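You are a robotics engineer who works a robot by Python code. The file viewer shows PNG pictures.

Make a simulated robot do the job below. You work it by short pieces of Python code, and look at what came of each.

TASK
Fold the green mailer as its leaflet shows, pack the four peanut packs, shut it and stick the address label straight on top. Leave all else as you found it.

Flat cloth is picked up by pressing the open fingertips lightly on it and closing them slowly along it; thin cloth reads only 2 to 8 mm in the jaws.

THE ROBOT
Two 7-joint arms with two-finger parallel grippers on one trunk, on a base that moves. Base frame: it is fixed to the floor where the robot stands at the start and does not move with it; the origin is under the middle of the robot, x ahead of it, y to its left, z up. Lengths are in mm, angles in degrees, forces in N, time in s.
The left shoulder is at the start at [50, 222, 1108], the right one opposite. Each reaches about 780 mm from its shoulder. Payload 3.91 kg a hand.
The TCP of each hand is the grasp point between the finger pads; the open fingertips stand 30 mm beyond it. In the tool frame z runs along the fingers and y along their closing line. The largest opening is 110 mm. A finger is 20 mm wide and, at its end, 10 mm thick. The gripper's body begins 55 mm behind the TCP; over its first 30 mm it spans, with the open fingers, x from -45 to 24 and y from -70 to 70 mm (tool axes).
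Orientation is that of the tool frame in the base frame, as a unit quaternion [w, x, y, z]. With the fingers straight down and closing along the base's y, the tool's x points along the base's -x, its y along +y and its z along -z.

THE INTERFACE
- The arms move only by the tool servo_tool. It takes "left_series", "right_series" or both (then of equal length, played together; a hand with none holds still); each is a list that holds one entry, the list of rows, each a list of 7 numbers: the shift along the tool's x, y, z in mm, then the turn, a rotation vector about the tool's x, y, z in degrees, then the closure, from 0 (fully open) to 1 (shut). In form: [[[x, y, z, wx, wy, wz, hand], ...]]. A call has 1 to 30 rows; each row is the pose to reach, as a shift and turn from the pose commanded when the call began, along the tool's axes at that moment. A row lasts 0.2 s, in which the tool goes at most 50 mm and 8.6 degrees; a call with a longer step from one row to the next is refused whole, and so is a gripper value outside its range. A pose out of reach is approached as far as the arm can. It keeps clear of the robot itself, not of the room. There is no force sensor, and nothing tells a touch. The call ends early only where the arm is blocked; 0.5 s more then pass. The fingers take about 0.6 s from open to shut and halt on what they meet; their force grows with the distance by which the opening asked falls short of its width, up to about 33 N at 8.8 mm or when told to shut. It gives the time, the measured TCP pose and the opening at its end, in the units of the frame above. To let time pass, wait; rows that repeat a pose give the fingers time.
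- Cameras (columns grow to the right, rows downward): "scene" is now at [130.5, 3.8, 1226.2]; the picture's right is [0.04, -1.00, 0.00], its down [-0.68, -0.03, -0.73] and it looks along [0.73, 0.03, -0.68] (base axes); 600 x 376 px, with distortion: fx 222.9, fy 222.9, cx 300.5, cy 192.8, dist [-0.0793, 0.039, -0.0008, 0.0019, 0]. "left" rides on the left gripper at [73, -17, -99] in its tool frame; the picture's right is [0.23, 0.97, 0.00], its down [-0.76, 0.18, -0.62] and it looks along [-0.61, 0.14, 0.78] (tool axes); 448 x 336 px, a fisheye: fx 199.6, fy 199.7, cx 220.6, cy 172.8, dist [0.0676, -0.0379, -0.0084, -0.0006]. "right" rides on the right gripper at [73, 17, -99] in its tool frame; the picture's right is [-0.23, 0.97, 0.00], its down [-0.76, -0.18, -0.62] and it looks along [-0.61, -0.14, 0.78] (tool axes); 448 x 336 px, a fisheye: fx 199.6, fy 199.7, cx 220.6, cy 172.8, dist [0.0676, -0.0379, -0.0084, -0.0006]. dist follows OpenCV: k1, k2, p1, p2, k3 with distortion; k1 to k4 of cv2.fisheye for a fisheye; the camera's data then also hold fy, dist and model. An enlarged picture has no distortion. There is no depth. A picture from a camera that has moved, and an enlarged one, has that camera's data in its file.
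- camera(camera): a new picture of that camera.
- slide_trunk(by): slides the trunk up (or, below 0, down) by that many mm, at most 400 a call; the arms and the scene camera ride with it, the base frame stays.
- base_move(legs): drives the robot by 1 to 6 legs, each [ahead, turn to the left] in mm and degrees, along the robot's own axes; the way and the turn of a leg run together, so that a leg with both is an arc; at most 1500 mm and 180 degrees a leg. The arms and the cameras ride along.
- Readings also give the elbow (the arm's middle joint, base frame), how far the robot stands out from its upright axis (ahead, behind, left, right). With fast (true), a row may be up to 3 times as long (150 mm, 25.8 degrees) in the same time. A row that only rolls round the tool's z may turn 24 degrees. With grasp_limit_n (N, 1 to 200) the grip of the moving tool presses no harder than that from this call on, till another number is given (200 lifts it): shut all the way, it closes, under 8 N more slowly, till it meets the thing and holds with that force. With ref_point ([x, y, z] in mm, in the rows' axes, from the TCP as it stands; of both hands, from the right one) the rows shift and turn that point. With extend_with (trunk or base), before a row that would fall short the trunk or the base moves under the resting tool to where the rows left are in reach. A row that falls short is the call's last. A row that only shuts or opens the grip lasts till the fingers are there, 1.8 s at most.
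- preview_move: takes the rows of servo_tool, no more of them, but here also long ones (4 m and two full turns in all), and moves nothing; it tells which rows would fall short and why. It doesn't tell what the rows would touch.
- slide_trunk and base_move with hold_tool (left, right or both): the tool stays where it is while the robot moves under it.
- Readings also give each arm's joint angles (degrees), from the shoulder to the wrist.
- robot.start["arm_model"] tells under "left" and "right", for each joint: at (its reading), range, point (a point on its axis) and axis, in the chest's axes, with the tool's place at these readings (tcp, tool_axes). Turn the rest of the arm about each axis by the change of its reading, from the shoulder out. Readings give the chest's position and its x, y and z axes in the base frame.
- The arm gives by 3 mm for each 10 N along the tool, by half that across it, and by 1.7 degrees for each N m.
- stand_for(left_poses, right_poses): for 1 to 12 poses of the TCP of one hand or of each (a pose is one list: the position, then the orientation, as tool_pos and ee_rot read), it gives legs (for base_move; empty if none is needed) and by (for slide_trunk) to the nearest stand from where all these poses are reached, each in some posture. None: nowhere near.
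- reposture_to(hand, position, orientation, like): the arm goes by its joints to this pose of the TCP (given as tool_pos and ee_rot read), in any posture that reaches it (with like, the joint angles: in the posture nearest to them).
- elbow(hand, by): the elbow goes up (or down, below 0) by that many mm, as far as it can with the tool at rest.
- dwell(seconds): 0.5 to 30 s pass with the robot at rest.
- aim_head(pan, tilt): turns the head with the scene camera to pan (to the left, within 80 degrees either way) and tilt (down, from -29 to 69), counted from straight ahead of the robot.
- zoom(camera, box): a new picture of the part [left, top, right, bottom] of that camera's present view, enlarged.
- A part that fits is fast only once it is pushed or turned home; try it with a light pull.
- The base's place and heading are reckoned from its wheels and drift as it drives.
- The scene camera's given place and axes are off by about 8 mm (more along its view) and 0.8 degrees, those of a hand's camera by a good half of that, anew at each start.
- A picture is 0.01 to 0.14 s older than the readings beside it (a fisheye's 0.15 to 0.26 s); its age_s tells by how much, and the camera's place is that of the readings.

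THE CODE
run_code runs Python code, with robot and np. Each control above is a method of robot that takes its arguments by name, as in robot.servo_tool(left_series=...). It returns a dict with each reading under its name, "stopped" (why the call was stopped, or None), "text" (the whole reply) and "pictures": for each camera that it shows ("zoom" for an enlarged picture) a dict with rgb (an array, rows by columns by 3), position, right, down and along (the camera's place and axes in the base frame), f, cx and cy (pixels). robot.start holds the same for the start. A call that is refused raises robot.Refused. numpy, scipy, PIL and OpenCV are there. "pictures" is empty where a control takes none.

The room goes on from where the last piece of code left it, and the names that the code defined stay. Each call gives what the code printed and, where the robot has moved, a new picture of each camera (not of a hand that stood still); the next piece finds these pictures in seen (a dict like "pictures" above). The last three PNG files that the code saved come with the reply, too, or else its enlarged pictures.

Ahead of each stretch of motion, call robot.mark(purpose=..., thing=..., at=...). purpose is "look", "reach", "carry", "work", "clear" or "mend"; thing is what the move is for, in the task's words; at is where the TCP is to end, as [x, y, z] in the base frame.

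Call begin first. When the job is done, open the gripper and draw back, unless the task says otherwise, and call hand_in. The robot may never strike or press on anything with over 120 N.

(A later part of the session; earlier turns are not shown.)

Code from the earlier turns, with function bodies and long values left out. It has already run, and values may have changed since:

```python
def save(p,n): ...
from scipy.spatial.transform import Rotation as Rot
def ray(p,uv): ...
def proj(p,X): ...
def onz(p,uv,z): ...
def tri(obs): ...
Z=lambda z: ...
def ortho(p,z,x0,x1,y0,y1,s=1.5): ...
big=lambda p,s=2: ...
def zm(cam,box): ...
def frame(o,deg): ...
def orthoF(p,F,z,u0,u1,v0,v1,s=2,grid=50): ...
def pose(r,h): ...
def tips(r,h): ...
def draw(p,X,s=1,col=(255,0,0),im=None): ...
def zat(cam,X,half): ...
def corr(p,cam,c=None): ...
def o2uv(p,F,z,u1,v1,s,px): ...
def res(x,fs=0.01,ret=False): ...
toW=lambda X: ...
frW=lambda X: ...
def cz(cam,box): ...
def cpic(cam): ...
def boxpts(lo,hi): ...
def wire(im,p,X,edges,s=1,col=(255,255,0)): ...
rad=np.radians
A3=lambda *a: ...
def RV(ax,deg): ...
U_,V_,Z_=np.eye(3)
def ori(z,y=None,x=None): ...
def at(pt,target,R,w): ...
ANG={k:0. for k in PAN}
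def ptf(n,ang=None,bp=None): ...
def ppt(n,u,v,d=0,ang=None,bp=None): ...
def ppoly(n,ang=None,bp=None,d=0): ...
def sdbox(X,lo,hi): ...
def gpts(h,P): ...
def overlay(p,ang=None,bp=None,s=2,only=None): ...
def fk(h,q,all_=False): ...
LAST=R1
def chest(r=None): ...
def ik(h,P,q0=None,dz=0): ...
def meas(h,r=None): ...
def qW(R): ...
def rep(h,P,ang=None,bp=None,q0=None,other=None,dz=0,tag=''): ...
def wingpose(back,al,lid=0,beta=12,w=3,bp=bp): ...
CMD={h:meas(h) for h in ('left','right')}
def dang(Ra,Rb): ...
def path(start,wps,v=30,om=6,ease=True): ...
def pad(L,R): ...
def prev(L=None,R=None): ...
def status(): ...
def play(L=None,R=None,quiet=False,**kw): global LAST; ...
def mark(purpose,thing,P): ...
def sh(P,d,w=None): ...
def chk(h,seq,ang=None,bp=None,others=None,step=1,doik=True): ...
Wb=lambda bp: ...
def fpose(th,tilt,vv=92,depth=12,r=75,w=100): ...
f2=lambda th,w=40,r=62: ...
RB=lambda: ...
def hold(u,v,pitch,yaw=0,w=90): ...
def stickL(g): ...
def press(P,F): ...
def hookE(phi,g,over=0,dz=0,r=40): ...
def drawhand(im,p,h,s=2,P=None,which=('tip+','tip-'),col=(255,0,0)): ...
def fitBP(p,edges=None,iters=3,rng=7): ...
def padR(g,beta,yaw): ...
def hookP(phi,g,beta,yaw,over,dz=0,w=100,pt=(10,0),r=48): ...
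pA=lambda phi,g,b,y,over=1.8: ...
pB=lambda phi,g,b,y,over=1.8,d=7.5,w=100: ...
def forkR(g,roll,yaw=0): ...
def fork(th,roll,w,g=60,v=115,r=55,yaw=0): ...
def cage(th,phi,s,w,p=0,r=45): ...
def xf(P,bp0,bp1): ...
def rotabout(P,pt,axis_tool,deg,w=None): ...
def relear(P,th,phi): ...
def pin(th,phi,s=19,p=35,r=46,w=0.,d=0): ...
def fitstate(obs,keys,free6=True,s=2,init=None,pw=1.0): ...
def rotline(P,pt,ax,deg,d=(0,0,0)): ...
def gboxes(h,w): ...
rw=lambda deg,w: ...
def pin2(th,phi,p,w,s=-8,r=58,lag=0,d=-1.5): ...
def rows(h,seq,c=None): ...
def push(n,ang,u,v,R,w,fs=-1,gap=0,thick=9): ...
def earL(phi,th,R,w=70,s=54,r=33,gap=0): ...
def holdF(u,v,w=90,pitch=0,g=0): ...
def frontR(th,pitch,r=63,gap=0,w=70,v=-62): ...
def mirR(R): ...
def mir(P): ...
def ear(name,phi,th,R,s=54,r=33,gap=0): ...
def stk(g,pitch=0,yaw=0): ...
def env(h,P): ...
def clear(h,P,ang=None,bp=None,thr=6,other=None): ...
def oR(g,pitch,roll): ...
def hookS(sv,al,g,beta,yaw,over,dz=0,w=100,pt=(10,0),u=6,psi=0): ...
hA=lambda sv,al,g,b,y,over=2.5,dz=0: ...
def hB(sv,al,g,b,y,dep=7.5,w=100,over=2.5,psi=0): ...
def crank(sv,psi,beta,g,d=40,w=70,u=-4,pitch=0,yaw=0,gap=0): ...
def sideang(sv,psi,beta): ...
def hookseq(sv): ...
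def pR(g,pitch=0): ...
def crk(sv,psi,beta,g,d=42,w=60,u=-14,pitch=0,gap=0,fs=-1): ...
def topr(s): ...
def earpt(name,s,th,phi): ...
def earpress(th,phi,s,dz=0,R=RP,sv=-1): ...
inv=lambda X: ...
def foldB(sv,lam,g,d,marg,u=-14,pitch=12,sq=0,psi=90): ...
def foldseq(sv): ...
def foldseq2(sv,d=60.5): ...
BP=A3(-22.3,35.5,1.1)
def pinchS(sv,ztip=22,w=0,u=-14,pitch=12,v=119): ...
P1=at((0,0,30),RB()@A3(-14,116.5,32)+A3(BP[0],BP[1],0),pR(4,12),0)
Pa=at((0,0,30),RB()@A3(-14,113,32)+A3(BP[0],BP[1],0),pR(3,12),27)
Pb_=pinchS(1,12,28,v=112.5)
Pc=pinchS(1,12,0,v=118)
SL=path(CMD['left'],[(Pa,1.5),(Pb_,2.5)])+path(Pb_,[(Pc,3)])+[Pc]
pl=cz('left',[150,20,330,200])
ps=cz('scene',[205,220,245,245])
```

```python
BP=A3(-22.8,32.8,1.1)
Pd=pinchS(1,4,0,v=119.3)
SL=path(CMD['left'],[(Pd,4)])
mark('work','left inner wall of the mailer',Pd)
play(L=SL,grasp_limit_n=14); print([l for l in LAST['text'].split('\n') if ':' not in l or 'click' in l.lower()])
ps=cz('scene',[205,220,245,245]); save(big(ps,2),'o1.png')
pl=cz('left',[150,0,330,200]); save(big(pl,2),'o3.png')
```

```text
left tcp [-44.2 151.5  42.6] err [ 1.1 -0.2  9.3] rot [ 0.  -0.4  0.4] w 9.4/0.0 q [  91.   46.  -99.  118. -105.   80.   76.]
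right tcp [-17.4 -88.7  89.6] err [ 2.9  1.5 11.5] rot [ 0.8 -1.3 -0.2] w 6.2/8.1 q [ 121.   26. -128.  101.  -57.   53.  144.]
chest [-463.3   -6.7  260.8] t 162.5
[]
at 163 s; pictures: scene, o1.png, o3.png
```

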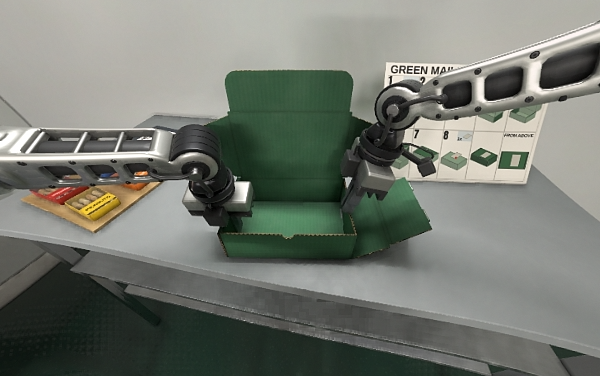

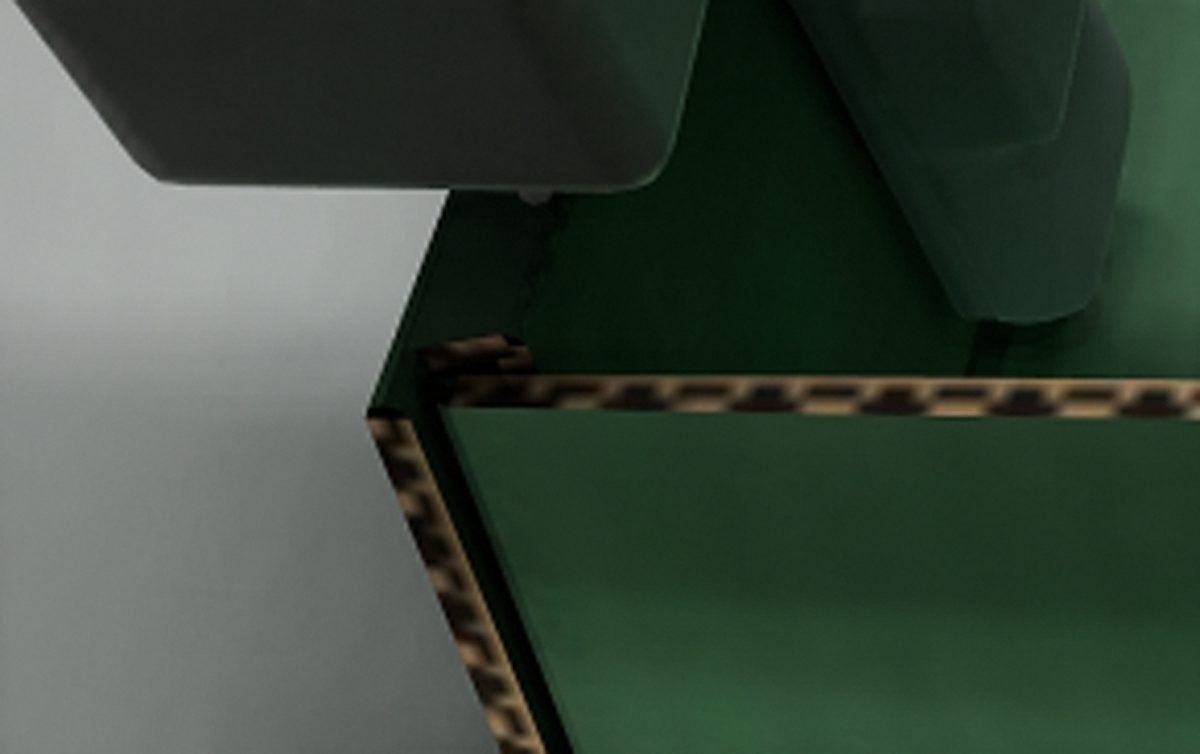

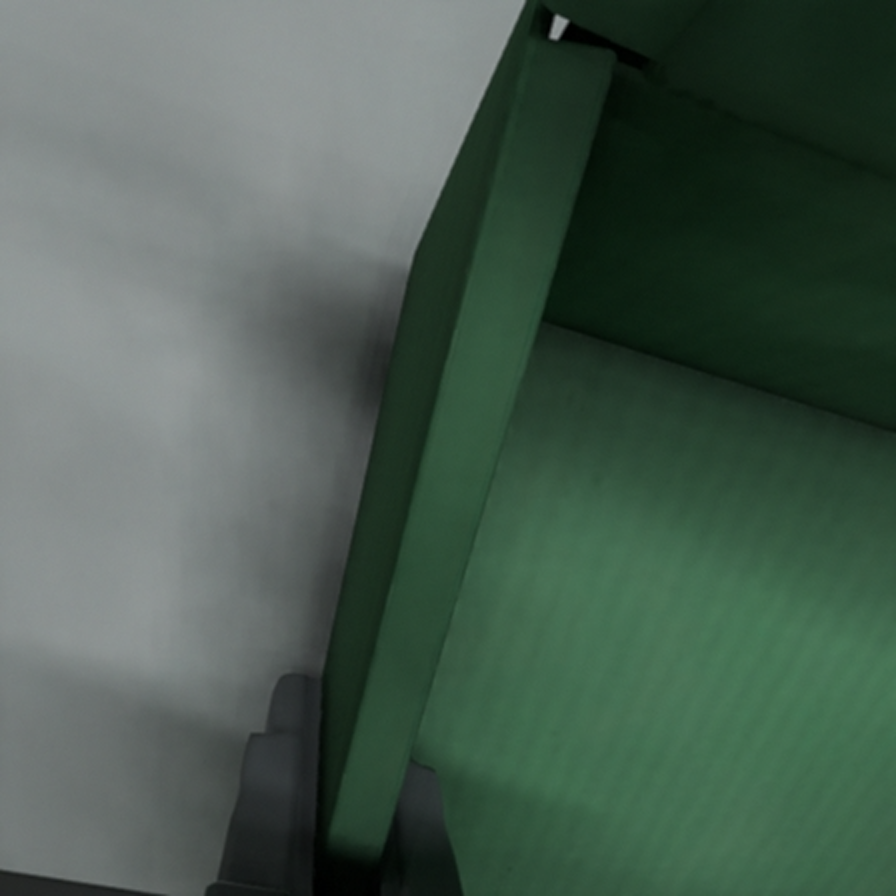

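```python
Pa=pinchS(1,13,6,v=119); Pb_=pinchS(1,22,24,v=118); Pc=pinchS(1,92,22,v=117.5,u=-12,pitch=10)
SL=path(CMD['left'],[(Pa,1.5),(Pb_,1.5),(Pc,3.5)])
mark('reach','top of the left inner wall',Pc)
play(L=SL,grasp_limit_n=200); print([l for l in LAST['text'].split('\n') if ':' not in l or 'click' in l.lower()])
ps=cz('scene',[205,220,245,245]); save(big(ps,2),'o1.png')
ps=cz('scene',[200,175,290,255]); save(big(ps,2),'o2.png')
```

```text
left tcp [-41.2 148.8 121.3] err [ 1.1 -1.2 -0.2] rot [-0.1 -0.  -0.2] w 21.6/22.0 q [100.  46. -93. 116. -91.  88.  71.]
right tcp [-17.3 -88.6  89.5] err [ 3.1  1.7 11.4] rot [ 0.6 -1.2 -0.2] w 6.3/8.1 q [ 121.   26. -128.  101.  -57.   53.  144.]
chest [-462.1   -4.8  262.2] t 164.8
[]
at 165 s; pictures: scene, left, o1.png, o2.png
```

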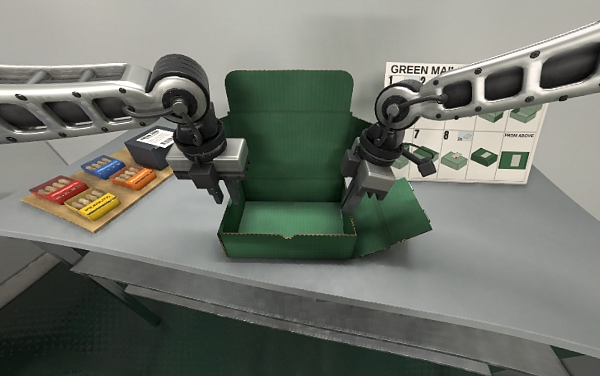

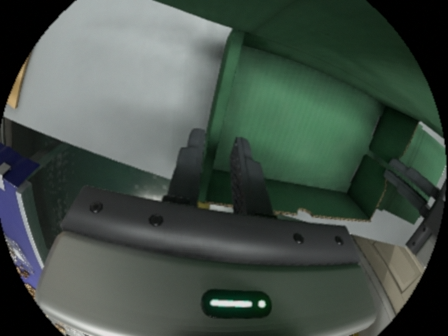

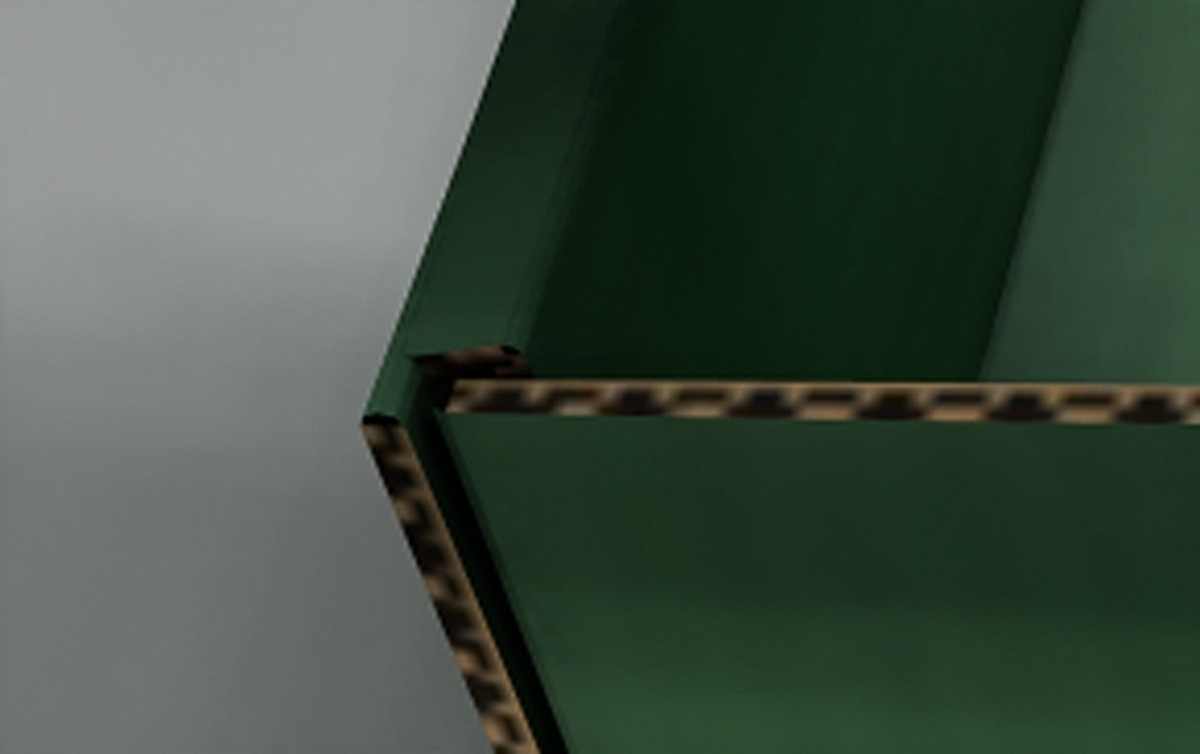

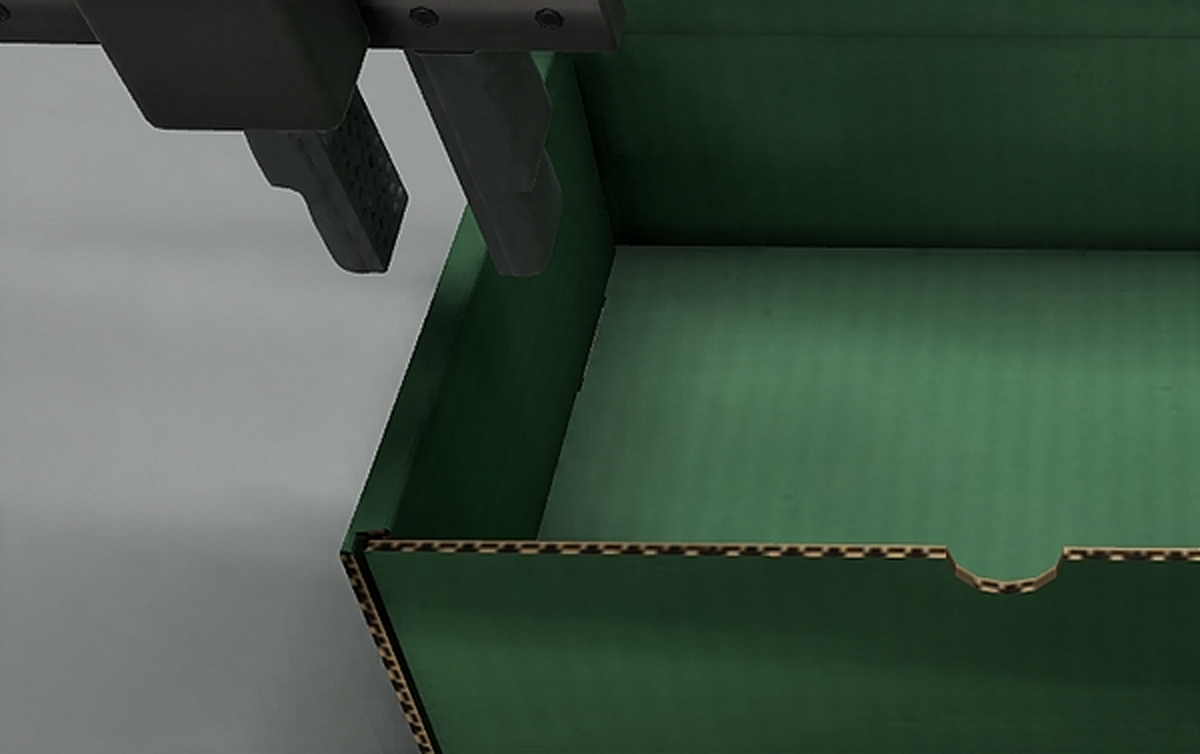

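```python
Pa=pinchS(1,84,0,v=114.5,u=-4,pitch=12); Pb_=pinchS(1,71,0,v=114.5,u=-4,pitch=12)
print(clear('left',Pb_,sideang(1,90,180),thr=12))
SL=path(CMD['left'],[(Pa,2),(Pb_,2.5)])
mark('work','top of the left inner wall',Pb_)
play(L=SL); print(LAST['text'][:300], LAST.keys())
ps=cz('scene',[205,220,245,245]); save(big(ps,2),'o1.png')
ps=cz('scene',[220,195,260,235]); save(big(ps,2),'o2.png')
```

```text
{'tip+/efL': 6.0, 'tip-/efL': 2.9, 'tip+/ebL': 11.7, 'tip-/ebL': 10.2, 'tip+/oL': 6.3, 'tip-/oL': -3.7, 'tip+/sL': -0.5, 'tip-/sL': -4.3, 'tip+/iL': -0.5, 'tip-/iL': -2.5}
left tcp [-35.6 146.5 109.8] err [-0.4 -0.6  9.5] rot [-0.4 -0.5 -0.2] w 0.0/0.0 q [ 98.  46. -94. 116. -95.  85.  72.]
right tcp [-17.4 -88.7  89.6] err [ 2.9  1.5 11.5] rot [ 0.8 -1.3 -0.2] w 6.2/8.1 q [ 121.   26. -128.  101.  -58.   53.  144.]
chest [-464.3   -6.1  262.8] t 166.1
time_s: 166.1
left_tool_pos: [608.2, -41.3, 959.3]
left_ee_rot: [0.012, 0.991, -0.081, 0.108]
left_grip_width: 0.0
left_joint angles: [98.5, 45.5, -93.7, 116.2, -95.3, 85.4, 72.4]
left_elbow: [505.2, 248.2, 1145.1]
right_tool_pos: [584.1, -276.0, 939.1]
right_ee_rot: [0.092, -0.644, 0.757, 0.063]
ri dict_keys(['stopped', 'text', 'time_s', 'left_tool_pos', 'left_ee_rot', 'left_grip_width', 'left_joint angles', 'left_elbow', 'right_tool_pos', 'right_ee_rot', 'right_grip_width', 'right_joint angles', 'right_elbow', "left joints allow a turn about the tool's z of", 'trunk travel left (down, up)', 'robot x, y, heading', 'stands out', 'chest position', 'chest axes', 'head pan, tilt', 'pictures'])
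at 166 s; pictures: scene, left, o1.png, o2.png
```

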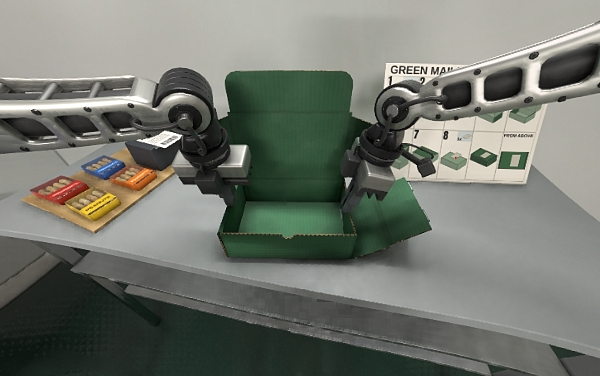

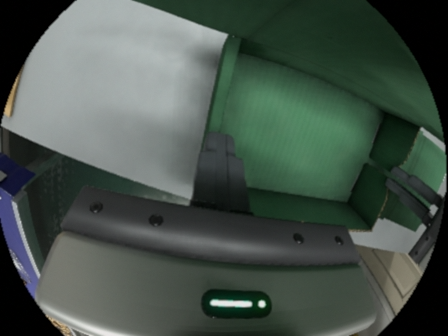

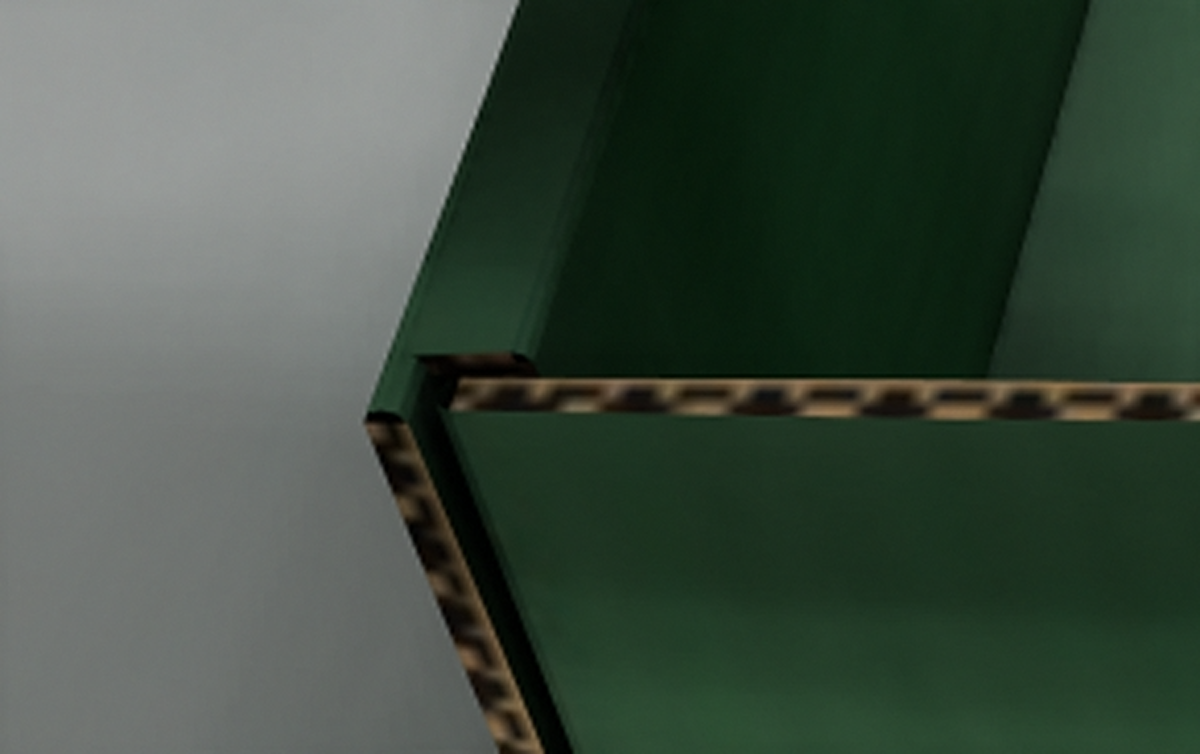

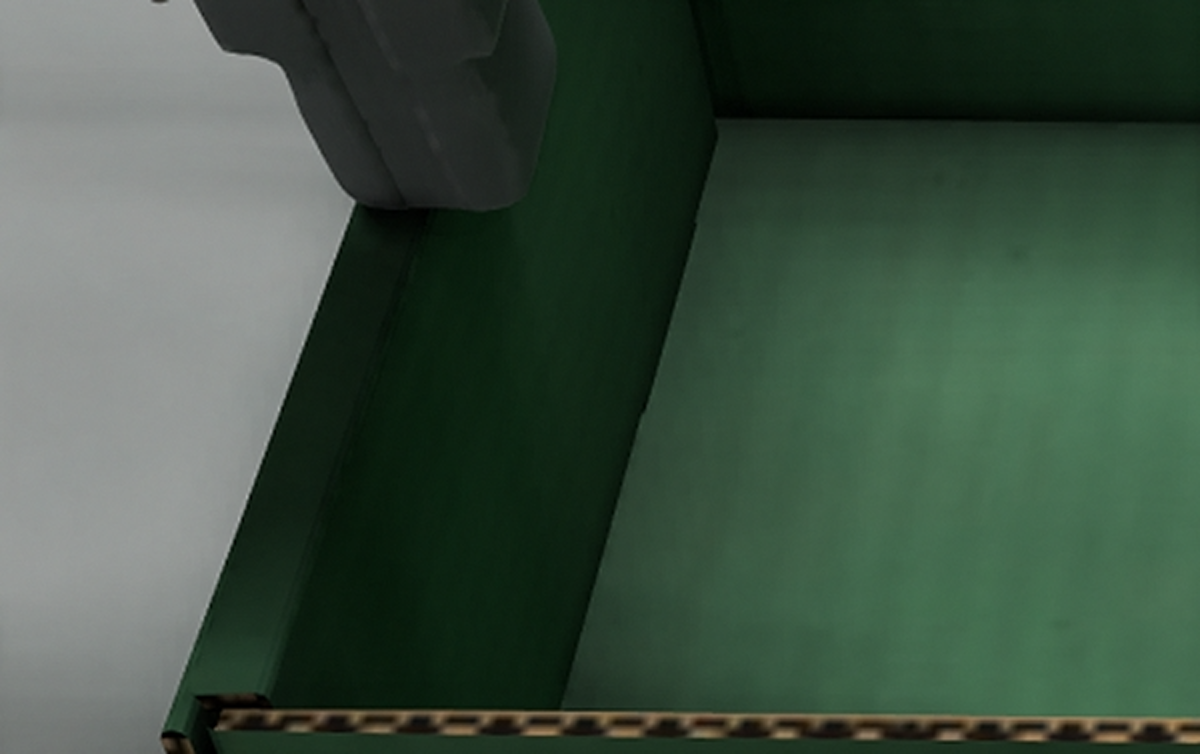

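```python
ANG.update(sideang(1,90,180)); ANG.update(efL=90,ebL=90)
pw=cz('scene',[200,150,440,275]); save(big(pw,2),'o1.png')
pz=cz('scene',[320,180,400,265]); save(big(pz,2),'o2.png')
```

```text
at 166 s; pictures: o1.png, o2.png
```

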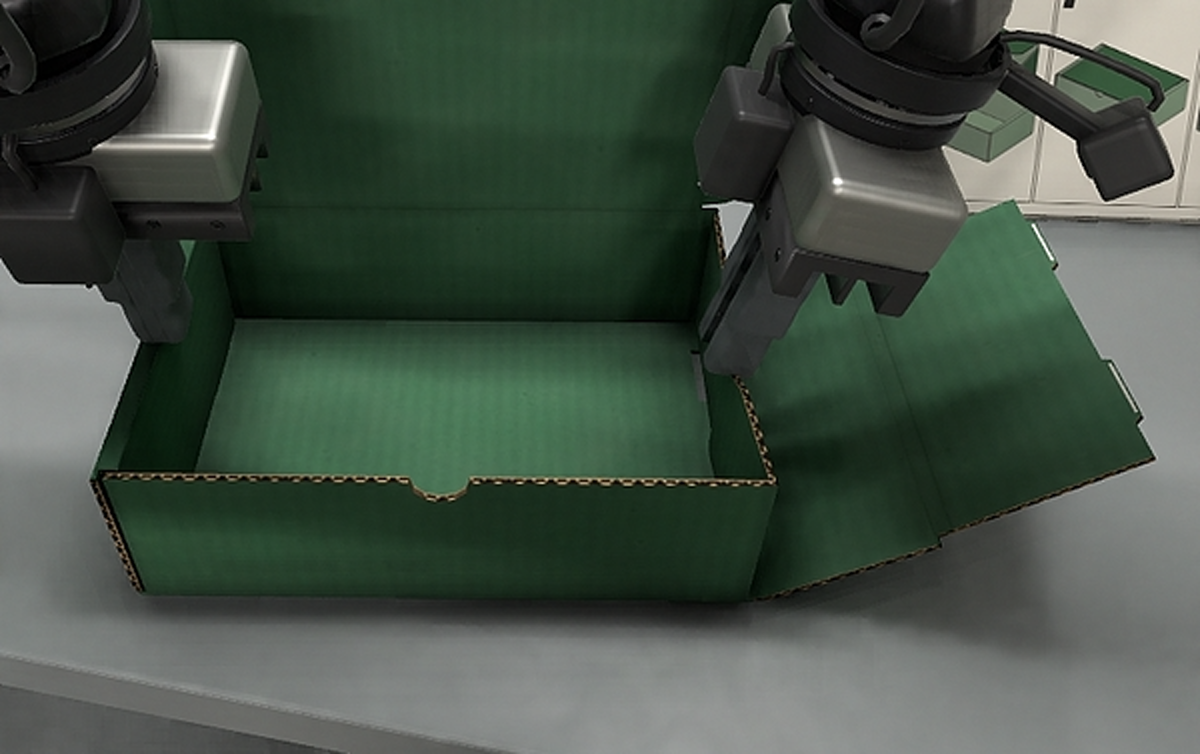

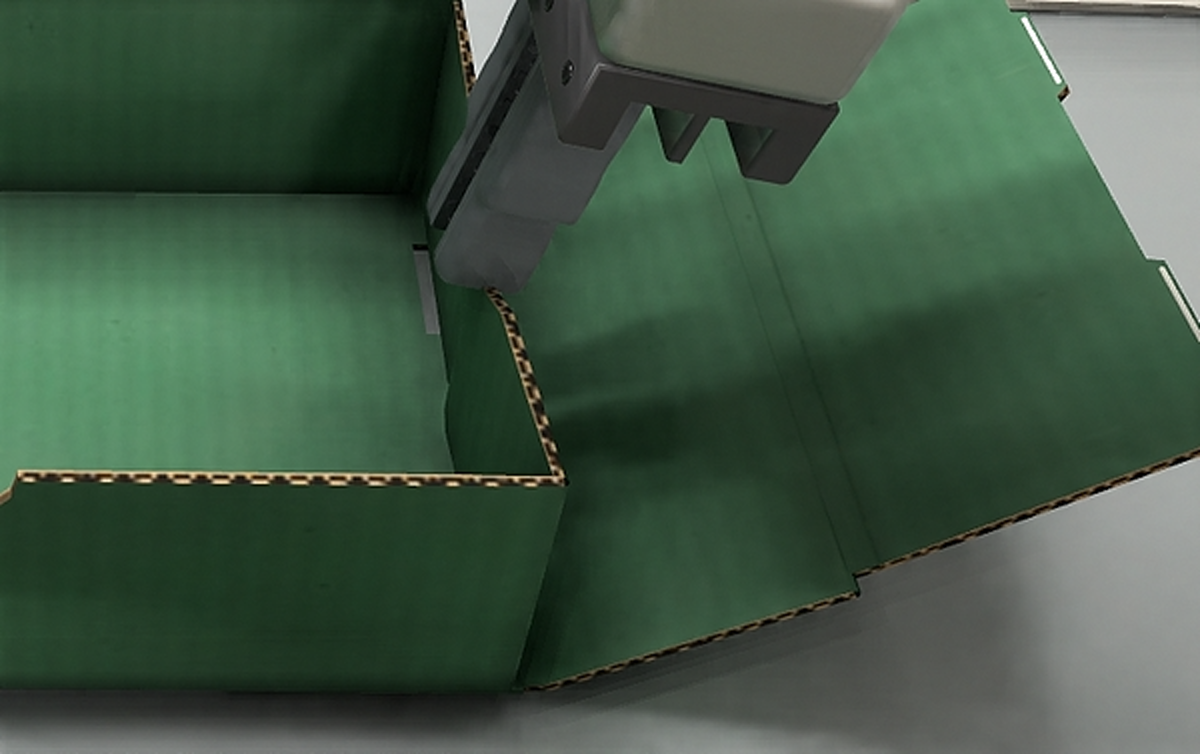

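```python
obs=[(pw,(96,481),'oL',-80,197.7,0),(pw,(140,591),'oL',-80,122.3,0),(pw,(105,477),'front',-153.6,119.5,0),(pw,(775,483),'front',-153.6,-119.5,0),(pw,(752,599),'base',-79,-122.3,0),(pw,(235,319),'base',77,115,1.5),(pw,(696,322),'base',77,-118,1.5),(pw,(940,546),'oR',-80,-197.7,0),(pw,(1154,458),'iR',-73.5,-276.8,0),(pw,(1015,200),'iR',73.5,-276.8,1.5),(pw,(716,208),'back',154,-119.5,0)]
x=fitstate(obs,['front','back','oR','iR'],free6=False)
```

```text
bp [-22.2  31.1   1.7] z,roll,pitch [ 0. -0.  0.] {'front': 90.0, 'back': 90.8, 'oR': 31.7, 'iR': 0.4} res [1.  1.6 0.4 0.6 0.3 0.6 0.9 0.3 1.1 1.2 0.5]
at 166 s; pictures: none, as the robot has not moved
```

```python
BP=A3(-22.2,31.7,1.7); ANG.update(front=88,back=88,efR=84,ebR=84,oR=33,sR=0.5,iR=0.5)
m=meas('right'); R0=CMD['right'][1]
U1=(m[0]+A3(-2,-1,6),R0,8.); U2=(m[0]+A3(-4,-26,46),R0@RV(Z_,-10),16.)
A0=crk(-1,33,1,56,90,46,-14,10,11); A1=crk(-1,33,1,56,54,46,-14,10,7)
Rmid=Rot.from_matrix([R0,A0[1]]); from scipy.spatial.transform import Slerp
sl=Slerp([0,1],Rmid); U3=(A3(-30,-205,160),sl(0.55).as_matrix(),34.); U4=(A0[0]+A3(0,-8,16),sl(0.93).as_matrix(),44.)
SR=path(CMD['right'],[(U1,2.5),(U2,2.5),(U3,6.5),(U4,5.2),(A0,1.5),(A1,2.5)])
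chk('right',SR,None,others=[CMD['left']],step=2); print(len(SR))
SL=path(CMD['left'],[(sh(CMD['left'],(0,0,-2.5)),2)])
prev(L=pad(SL,SR)[0],R=SR)
```

```text
0 tcp [-19.9 -90.   82.2] q [ 119.   25. -129.  100.  -57.   54.  143.] err 0.0 {'tip+/efR': -2.7, 'tip-/ebR': -2.6}
2 tcp [-19.5 -91.1 101.6] q [ 121.   26. -127.   99.  -56.   56.  142.] err 0.0 {'tip+/efR': 2.9, 'tip-/ebR': 3.7}
4 tcp [ -21.4 -113.9  135.1] q [ 124.   31. -125.  100.  -55.   62.  131.] err 0.0 {}
6 tcp [ -23.8 -139.4  147. ] q [ 126.   39. -124.  105.  -58.   61.  121.] err 0.0 {}
8 tcp [ -26.8 -168.6  155.5] q [ 126.   51. -123.  111.  -62.   57.  108.] err 0.0 {}
10 tcp [ -29.4 -196.7  159.7] q [ 124.   63. -121.  114.  -62.   53.   89.] err 0.0 {}
12 tcp [ -31.  -222.8  158.1] q [ 120.   71. -118.  113.  -56.   52.   66.] err 0.0 {}
14 tcp [ -32.4 -249.3  149.7] q [ 114.   76. -116.  108.  -46.   54.   38.] err 0.0 {}
16 tcp [ -33.  -261.2  137.5] q [ 108.   77. -114.  104.  -37.   56.   16.] err 0.0 {}
18 tcp [ -33.1 -247.4  117.2] q [ 103.   75. -113.  103.  -33.   53.    5.] err 0.0 {}
20 tcp [ -33.9 -221.1  105.1] q [ 101.   73. -114.  105.  -33.   48.    6.] err 0.0 {}
21
PREVIEW every row is in reach
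at 166 s; pictures: scene
```

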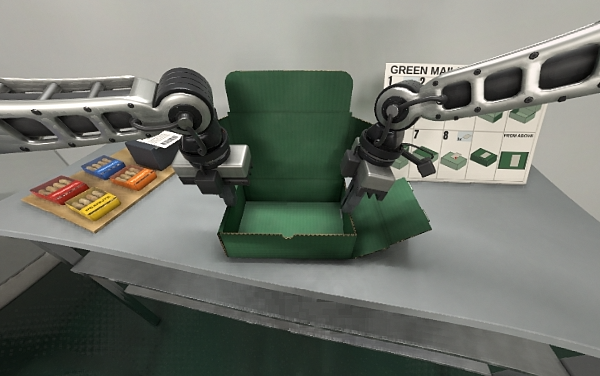

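```python
SR=path(CMD['right'],[(U1,2.5),(U2,2.5),(U3,6.5),(U4,5.2),(A0,2)])
mark('reach','right side wall of the mailer',A0)
play(L=SL,R=SR)
pw=cz('scene',[200,130,460,285]); save(drawhand(overlay(pw),pw,'right'),'o1.png')
pz=cz('scene',[320,170,420,270]); save(big(pz,2),'o2.png')
ps=cz('scene',[205,220,245,245]); save(big(ps,2),'o3.png')
```

```text
left tcp [-34.9 146.7 109. ] err [ 0.3 -0.4 11.2] rot [-0.3 -0.4 -0.1] w 0.0/0.0 q [ 98.  45. -94. 116. -95.  86.  73.]
right tcp [ -33.3 -252.8  121.4] err [-0.4  0.4 -0.5] rot [ 0.2  0.1 -0.2] w 45.2/46.0 q [ 102.   76. -111.  103.  -33.   55.    6.]
chest [-461.3   -7.9  263.1] t 170.4
at 170 s; pictures: scene, right, o1.png, o2.png, o3.png
```

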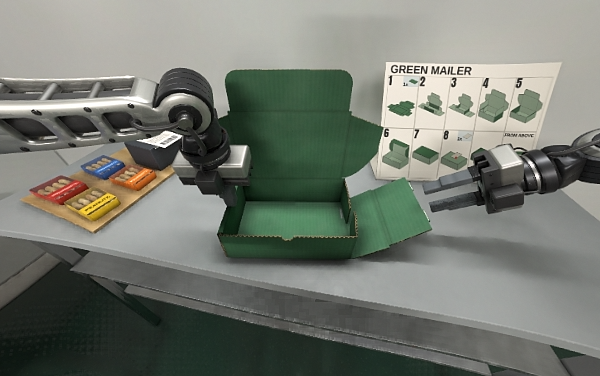

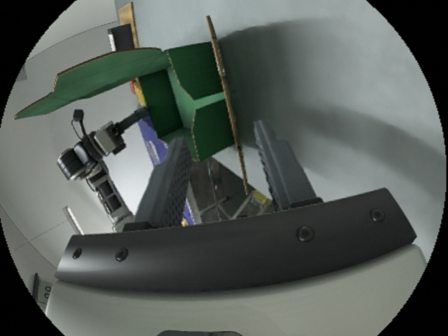

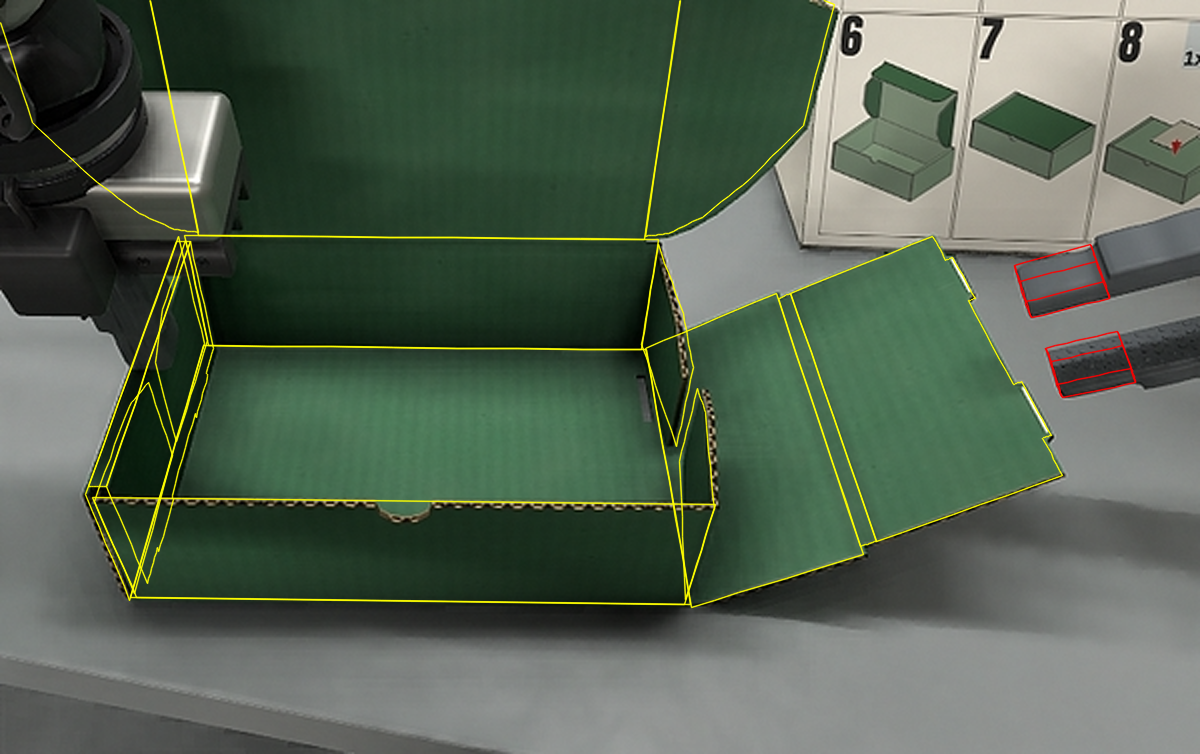

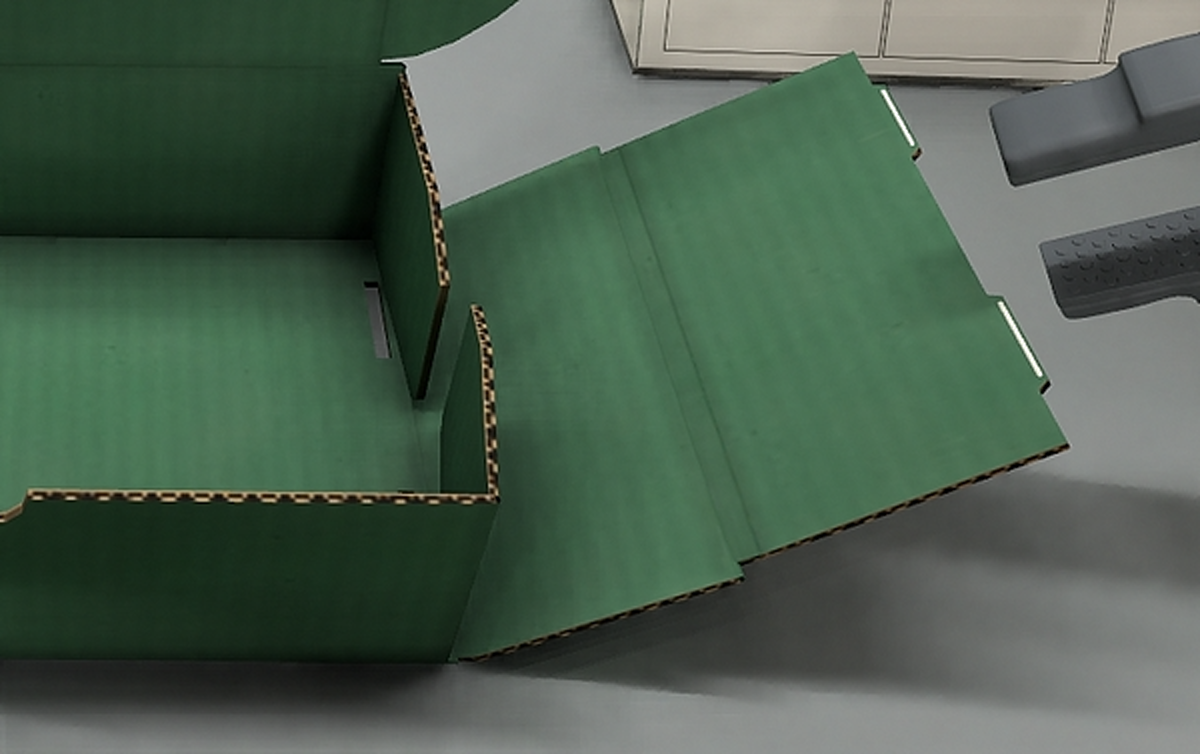

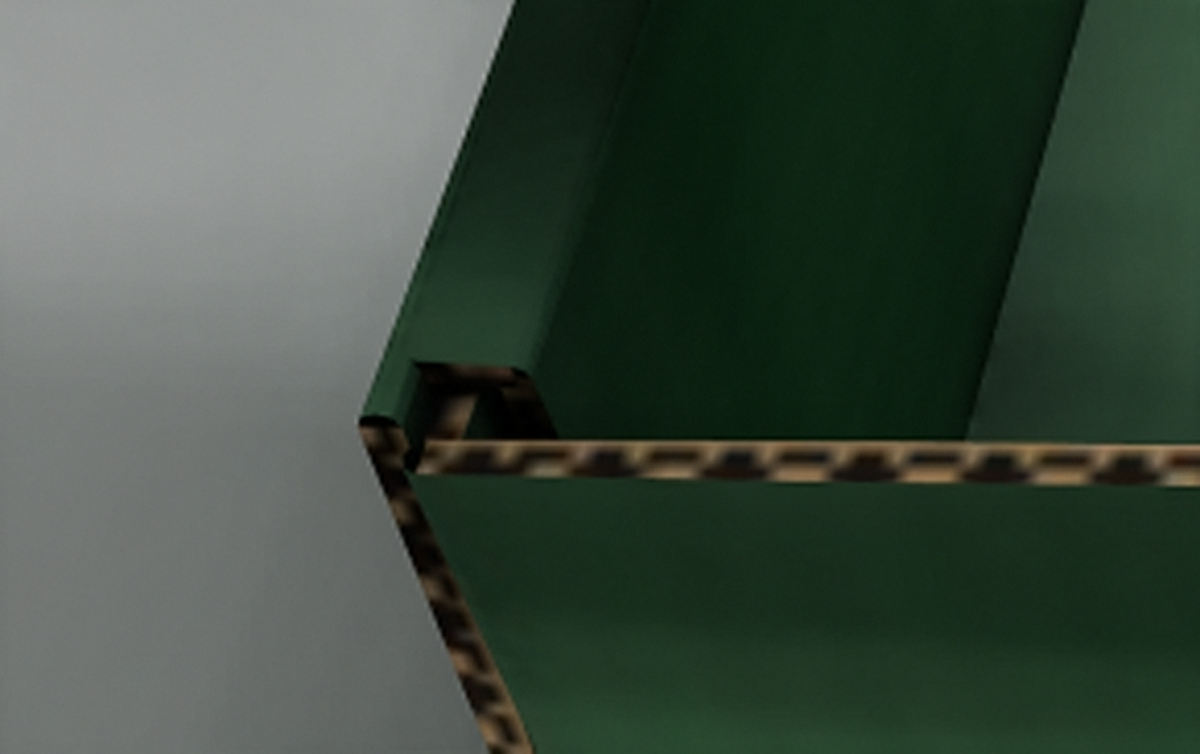

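```python
ANG.update(front=86.5,back=88,efR=81,ebR=86)
def con(sv,f,psi,beta,g,d,w,gap=0,u=-24,pitch=12):
    rel=psi+beta-(90-g)
    if f<0 and rel>90: gap+=7*np.sin(rad(rel-90))
    if f>0 and rel<90: gap+=7*np.sin(rad(90-rel))
    P=at((-10,f*w/2,29.6),ppt('iL',u,204.5+d,-1.5-gap,sideang(1,psi,beta)),pR(g,pitch),w)
    return P if sv>0 else mir(P)
wp=[(con(-1,-1,33,1,56,57,44,6),2.5),(con(-1,-1,37,3,55,56,44),1.5),(con(-1,-1,50,9,50,56,42),2),(con(-1,-1,66,15,42,56,42),2.5)]
SR=path(CMD['right'],wp)
mark('work','right side wall of the mailer',SR[-1])
play(R=SR)
a=sideang(-1,66,15)
pw=cz('scene',[200,130,460,285]); save(drawhand(overlay(pw,a),pw,'right'),'o1.png')
pz=cz('scene',[320,170,420,270]); save(big(pz,2),'o2.png')
```

```text
left tcp [-34.9 146.6 108.9] err [ 0.3 -0.5 11.1] rot [-0.3 -0.4 -0.1] w 0.0/0.0 q [ 98.  45. -94. 116. -96.  85.  73.]
right tcp [ -37.4 -138.9  168.5] err [ 0.1  0.3 -0.6] rot [ 0.  -0.2 -0.1] w 41.7/42.0 q [ 120.   59. -118.  116.  -55.   43.   44.]
chest [-462.6   -7.2  263.9] t 172.7
at 173 s; pictures: scene, right, o1.png, o2.png
```

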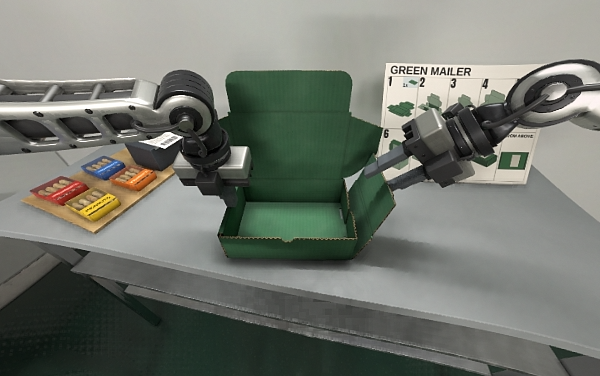

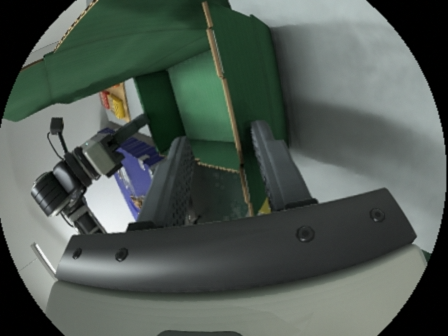

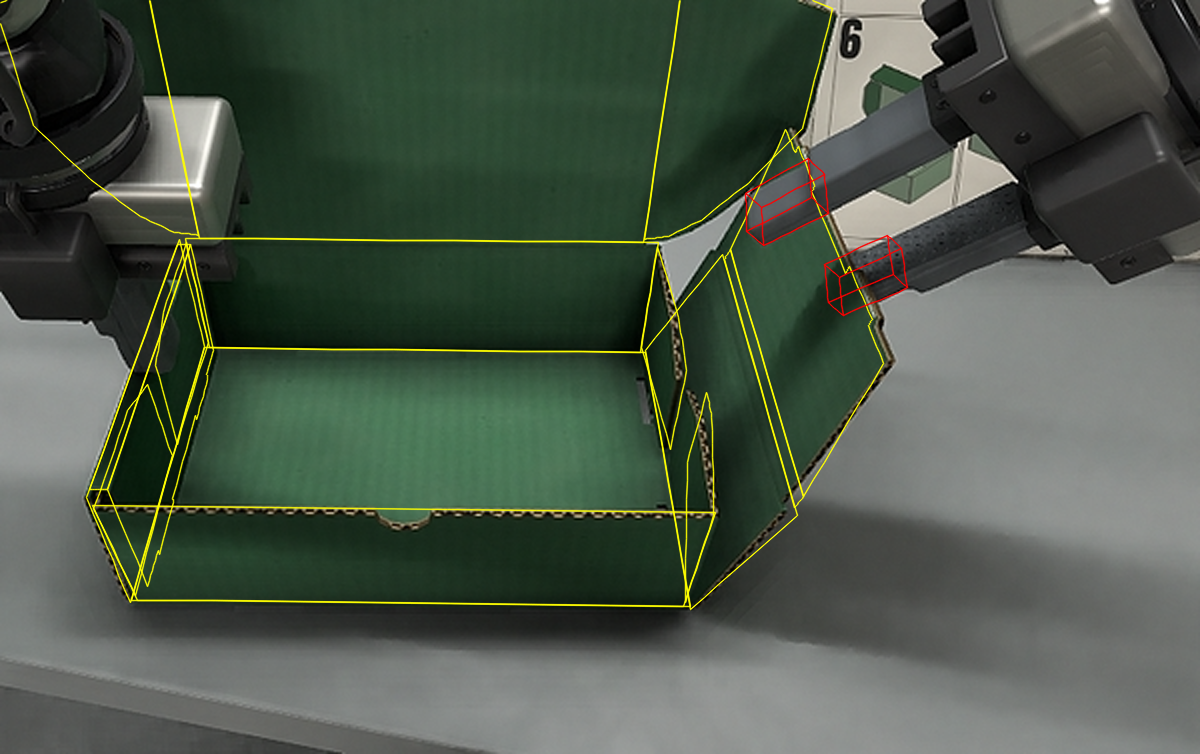

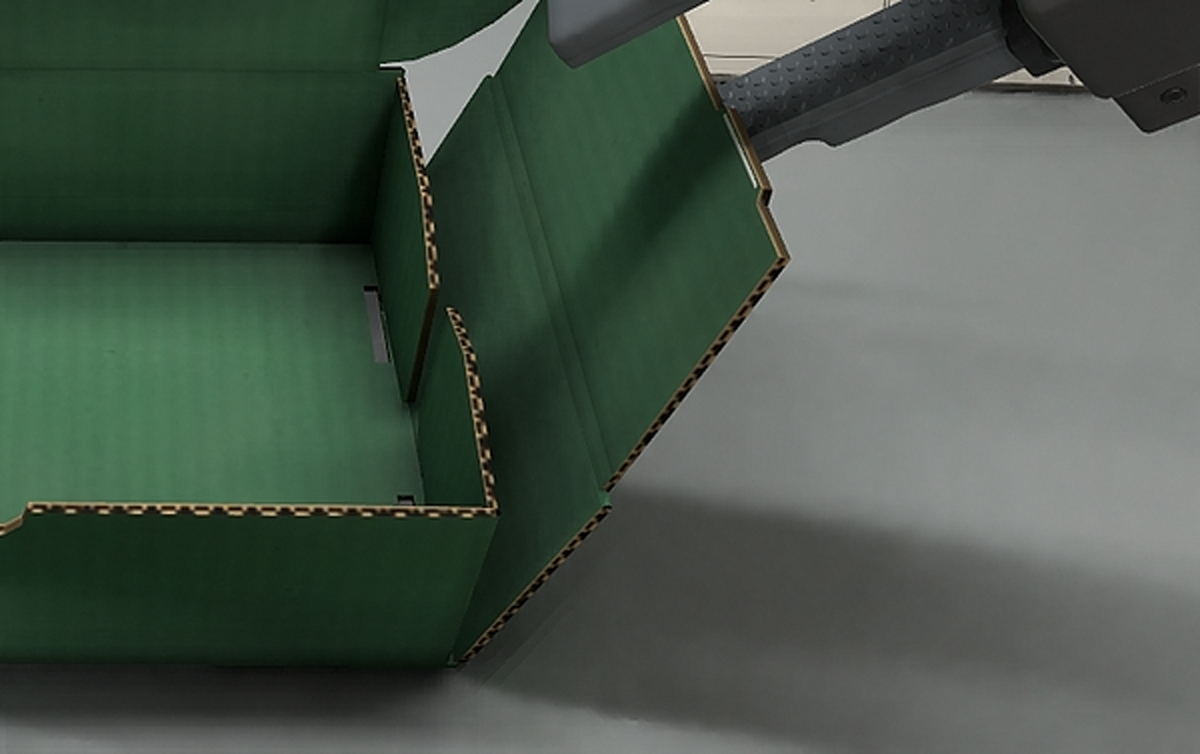

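```python
ANG.update(efR=89,ebR=89)
wp=[(con(-1,-1,81,16,35,56,40),2),(con(-1,-1,90.5,22,31,56,38),2),(con(-1,-1,91,43,32,56,36),2),(con(-1,-1,91,61,34,56,28),2.5),(con(-1,-1,91,63,31,56,0),2.5),(con(-1,1,91,65,19,56,0),2)]
for P,n in wp[::2]: print(clear('right',P,sideang(-1,90,0),thr=8,other=CMD['left']))
SR=path(CMD['right'],wp)
mark('work','right inner wall of the mailer',SR[-1])
play(R=SR)
a=sideang(-1,90,66)
pz=cz('scene',[290,150,400,270]); save(drawhand(overlay(pz,a),pz,'right'),'o2.png')
```

```text
{'tip+/iR': 5.2}
{'fin+/iR': 0.5}
{'fin+/iR': 4.3, 'body/iR': 7.2, 'block/iR': 7.8}
left tcp [-34.9 146.7 109. ] err [ 0.3 -0.4 11.2] rot [-0.3 -0.5 -0.1] w 0.0/0.0 q [ 98.  45. -94. 116. -95.  86.  73.]
right tcp [-40.9 -47.2 138.7] err [-0.6 -1.3  2.1] rot [-0.1 -0.1 -0.2] w 0.0/0.0 q [ 128.   27. -125.  112.  -68.   44.   72.]
chest [-462.3   -6.4  263.3] t 175.6
at 176 s; pictures: scene, right, o2.png
```

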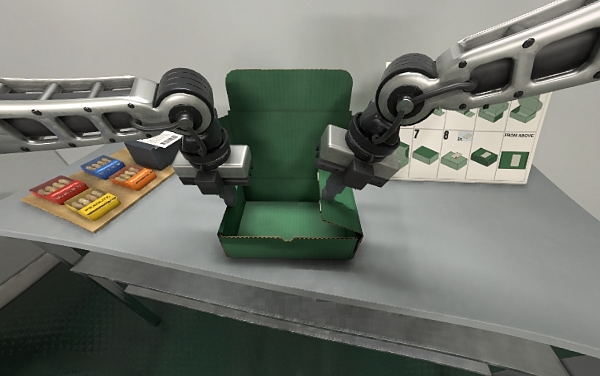

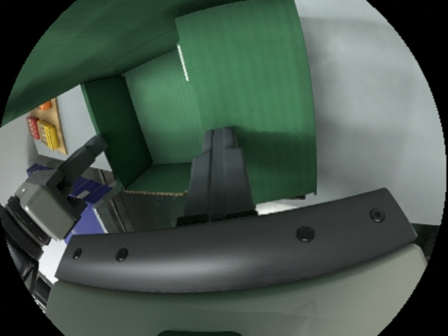

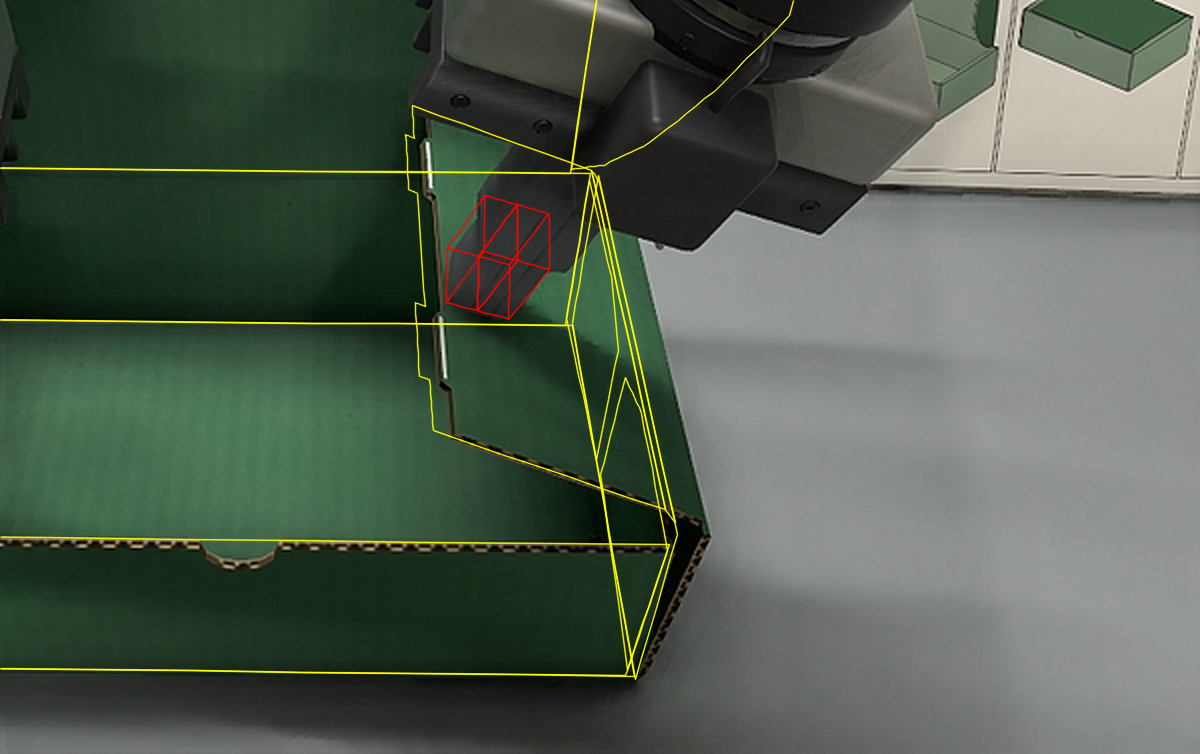

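```python
def conB(sv,lam,g,d,marg,sq=0):
    P=con(1,1,90,lam,g,d,0); vB=inv(P[0]+P[1]@A3(-10,0,29.6))[1]
    w=(123.8+marg-vB)/np.cos(rad(g)); P=con(sv,1,90,lam,g,d,w); return (P[0],P[1],w-sq)
wp=[(con(-1,1,90,65,17,55,10),1.5),(con(-1,1,90,66,16,54.5,72),6),(con(-1,1,90,67,28,55,82),2.5)]
SR=path(CMD['right'],wp)
mark('work','right inner wall of the mailer',SR[-1])
play(R=SR)
a=sideang(-1,84,74)
pz=cz('scene',[290,150,400,270]); save(drawhand(overlay(pz,a),pz,'right'),'o2.png')
```

```text
left tcp [-34.9 146.7 109. ] err [ 0.3 -0.3 11.2] rot [-0.3 -0.5 -0.1] w 0.0/0.0 q [ 98.  45. -94. 116. -95.  86.  73.]
right tcp [-39.5 -89.2 114.1] err [-0.5 -1.   0.5] rot [ 0.2 -0.2 -0.1] w 82.4/82.0 q [ 122.   41. -125.  117.  -72.   38.   66.]
chest [-462.    -6.3  263.9] t 178.1
at 178 s; pictures: scene, right, o2.png
```

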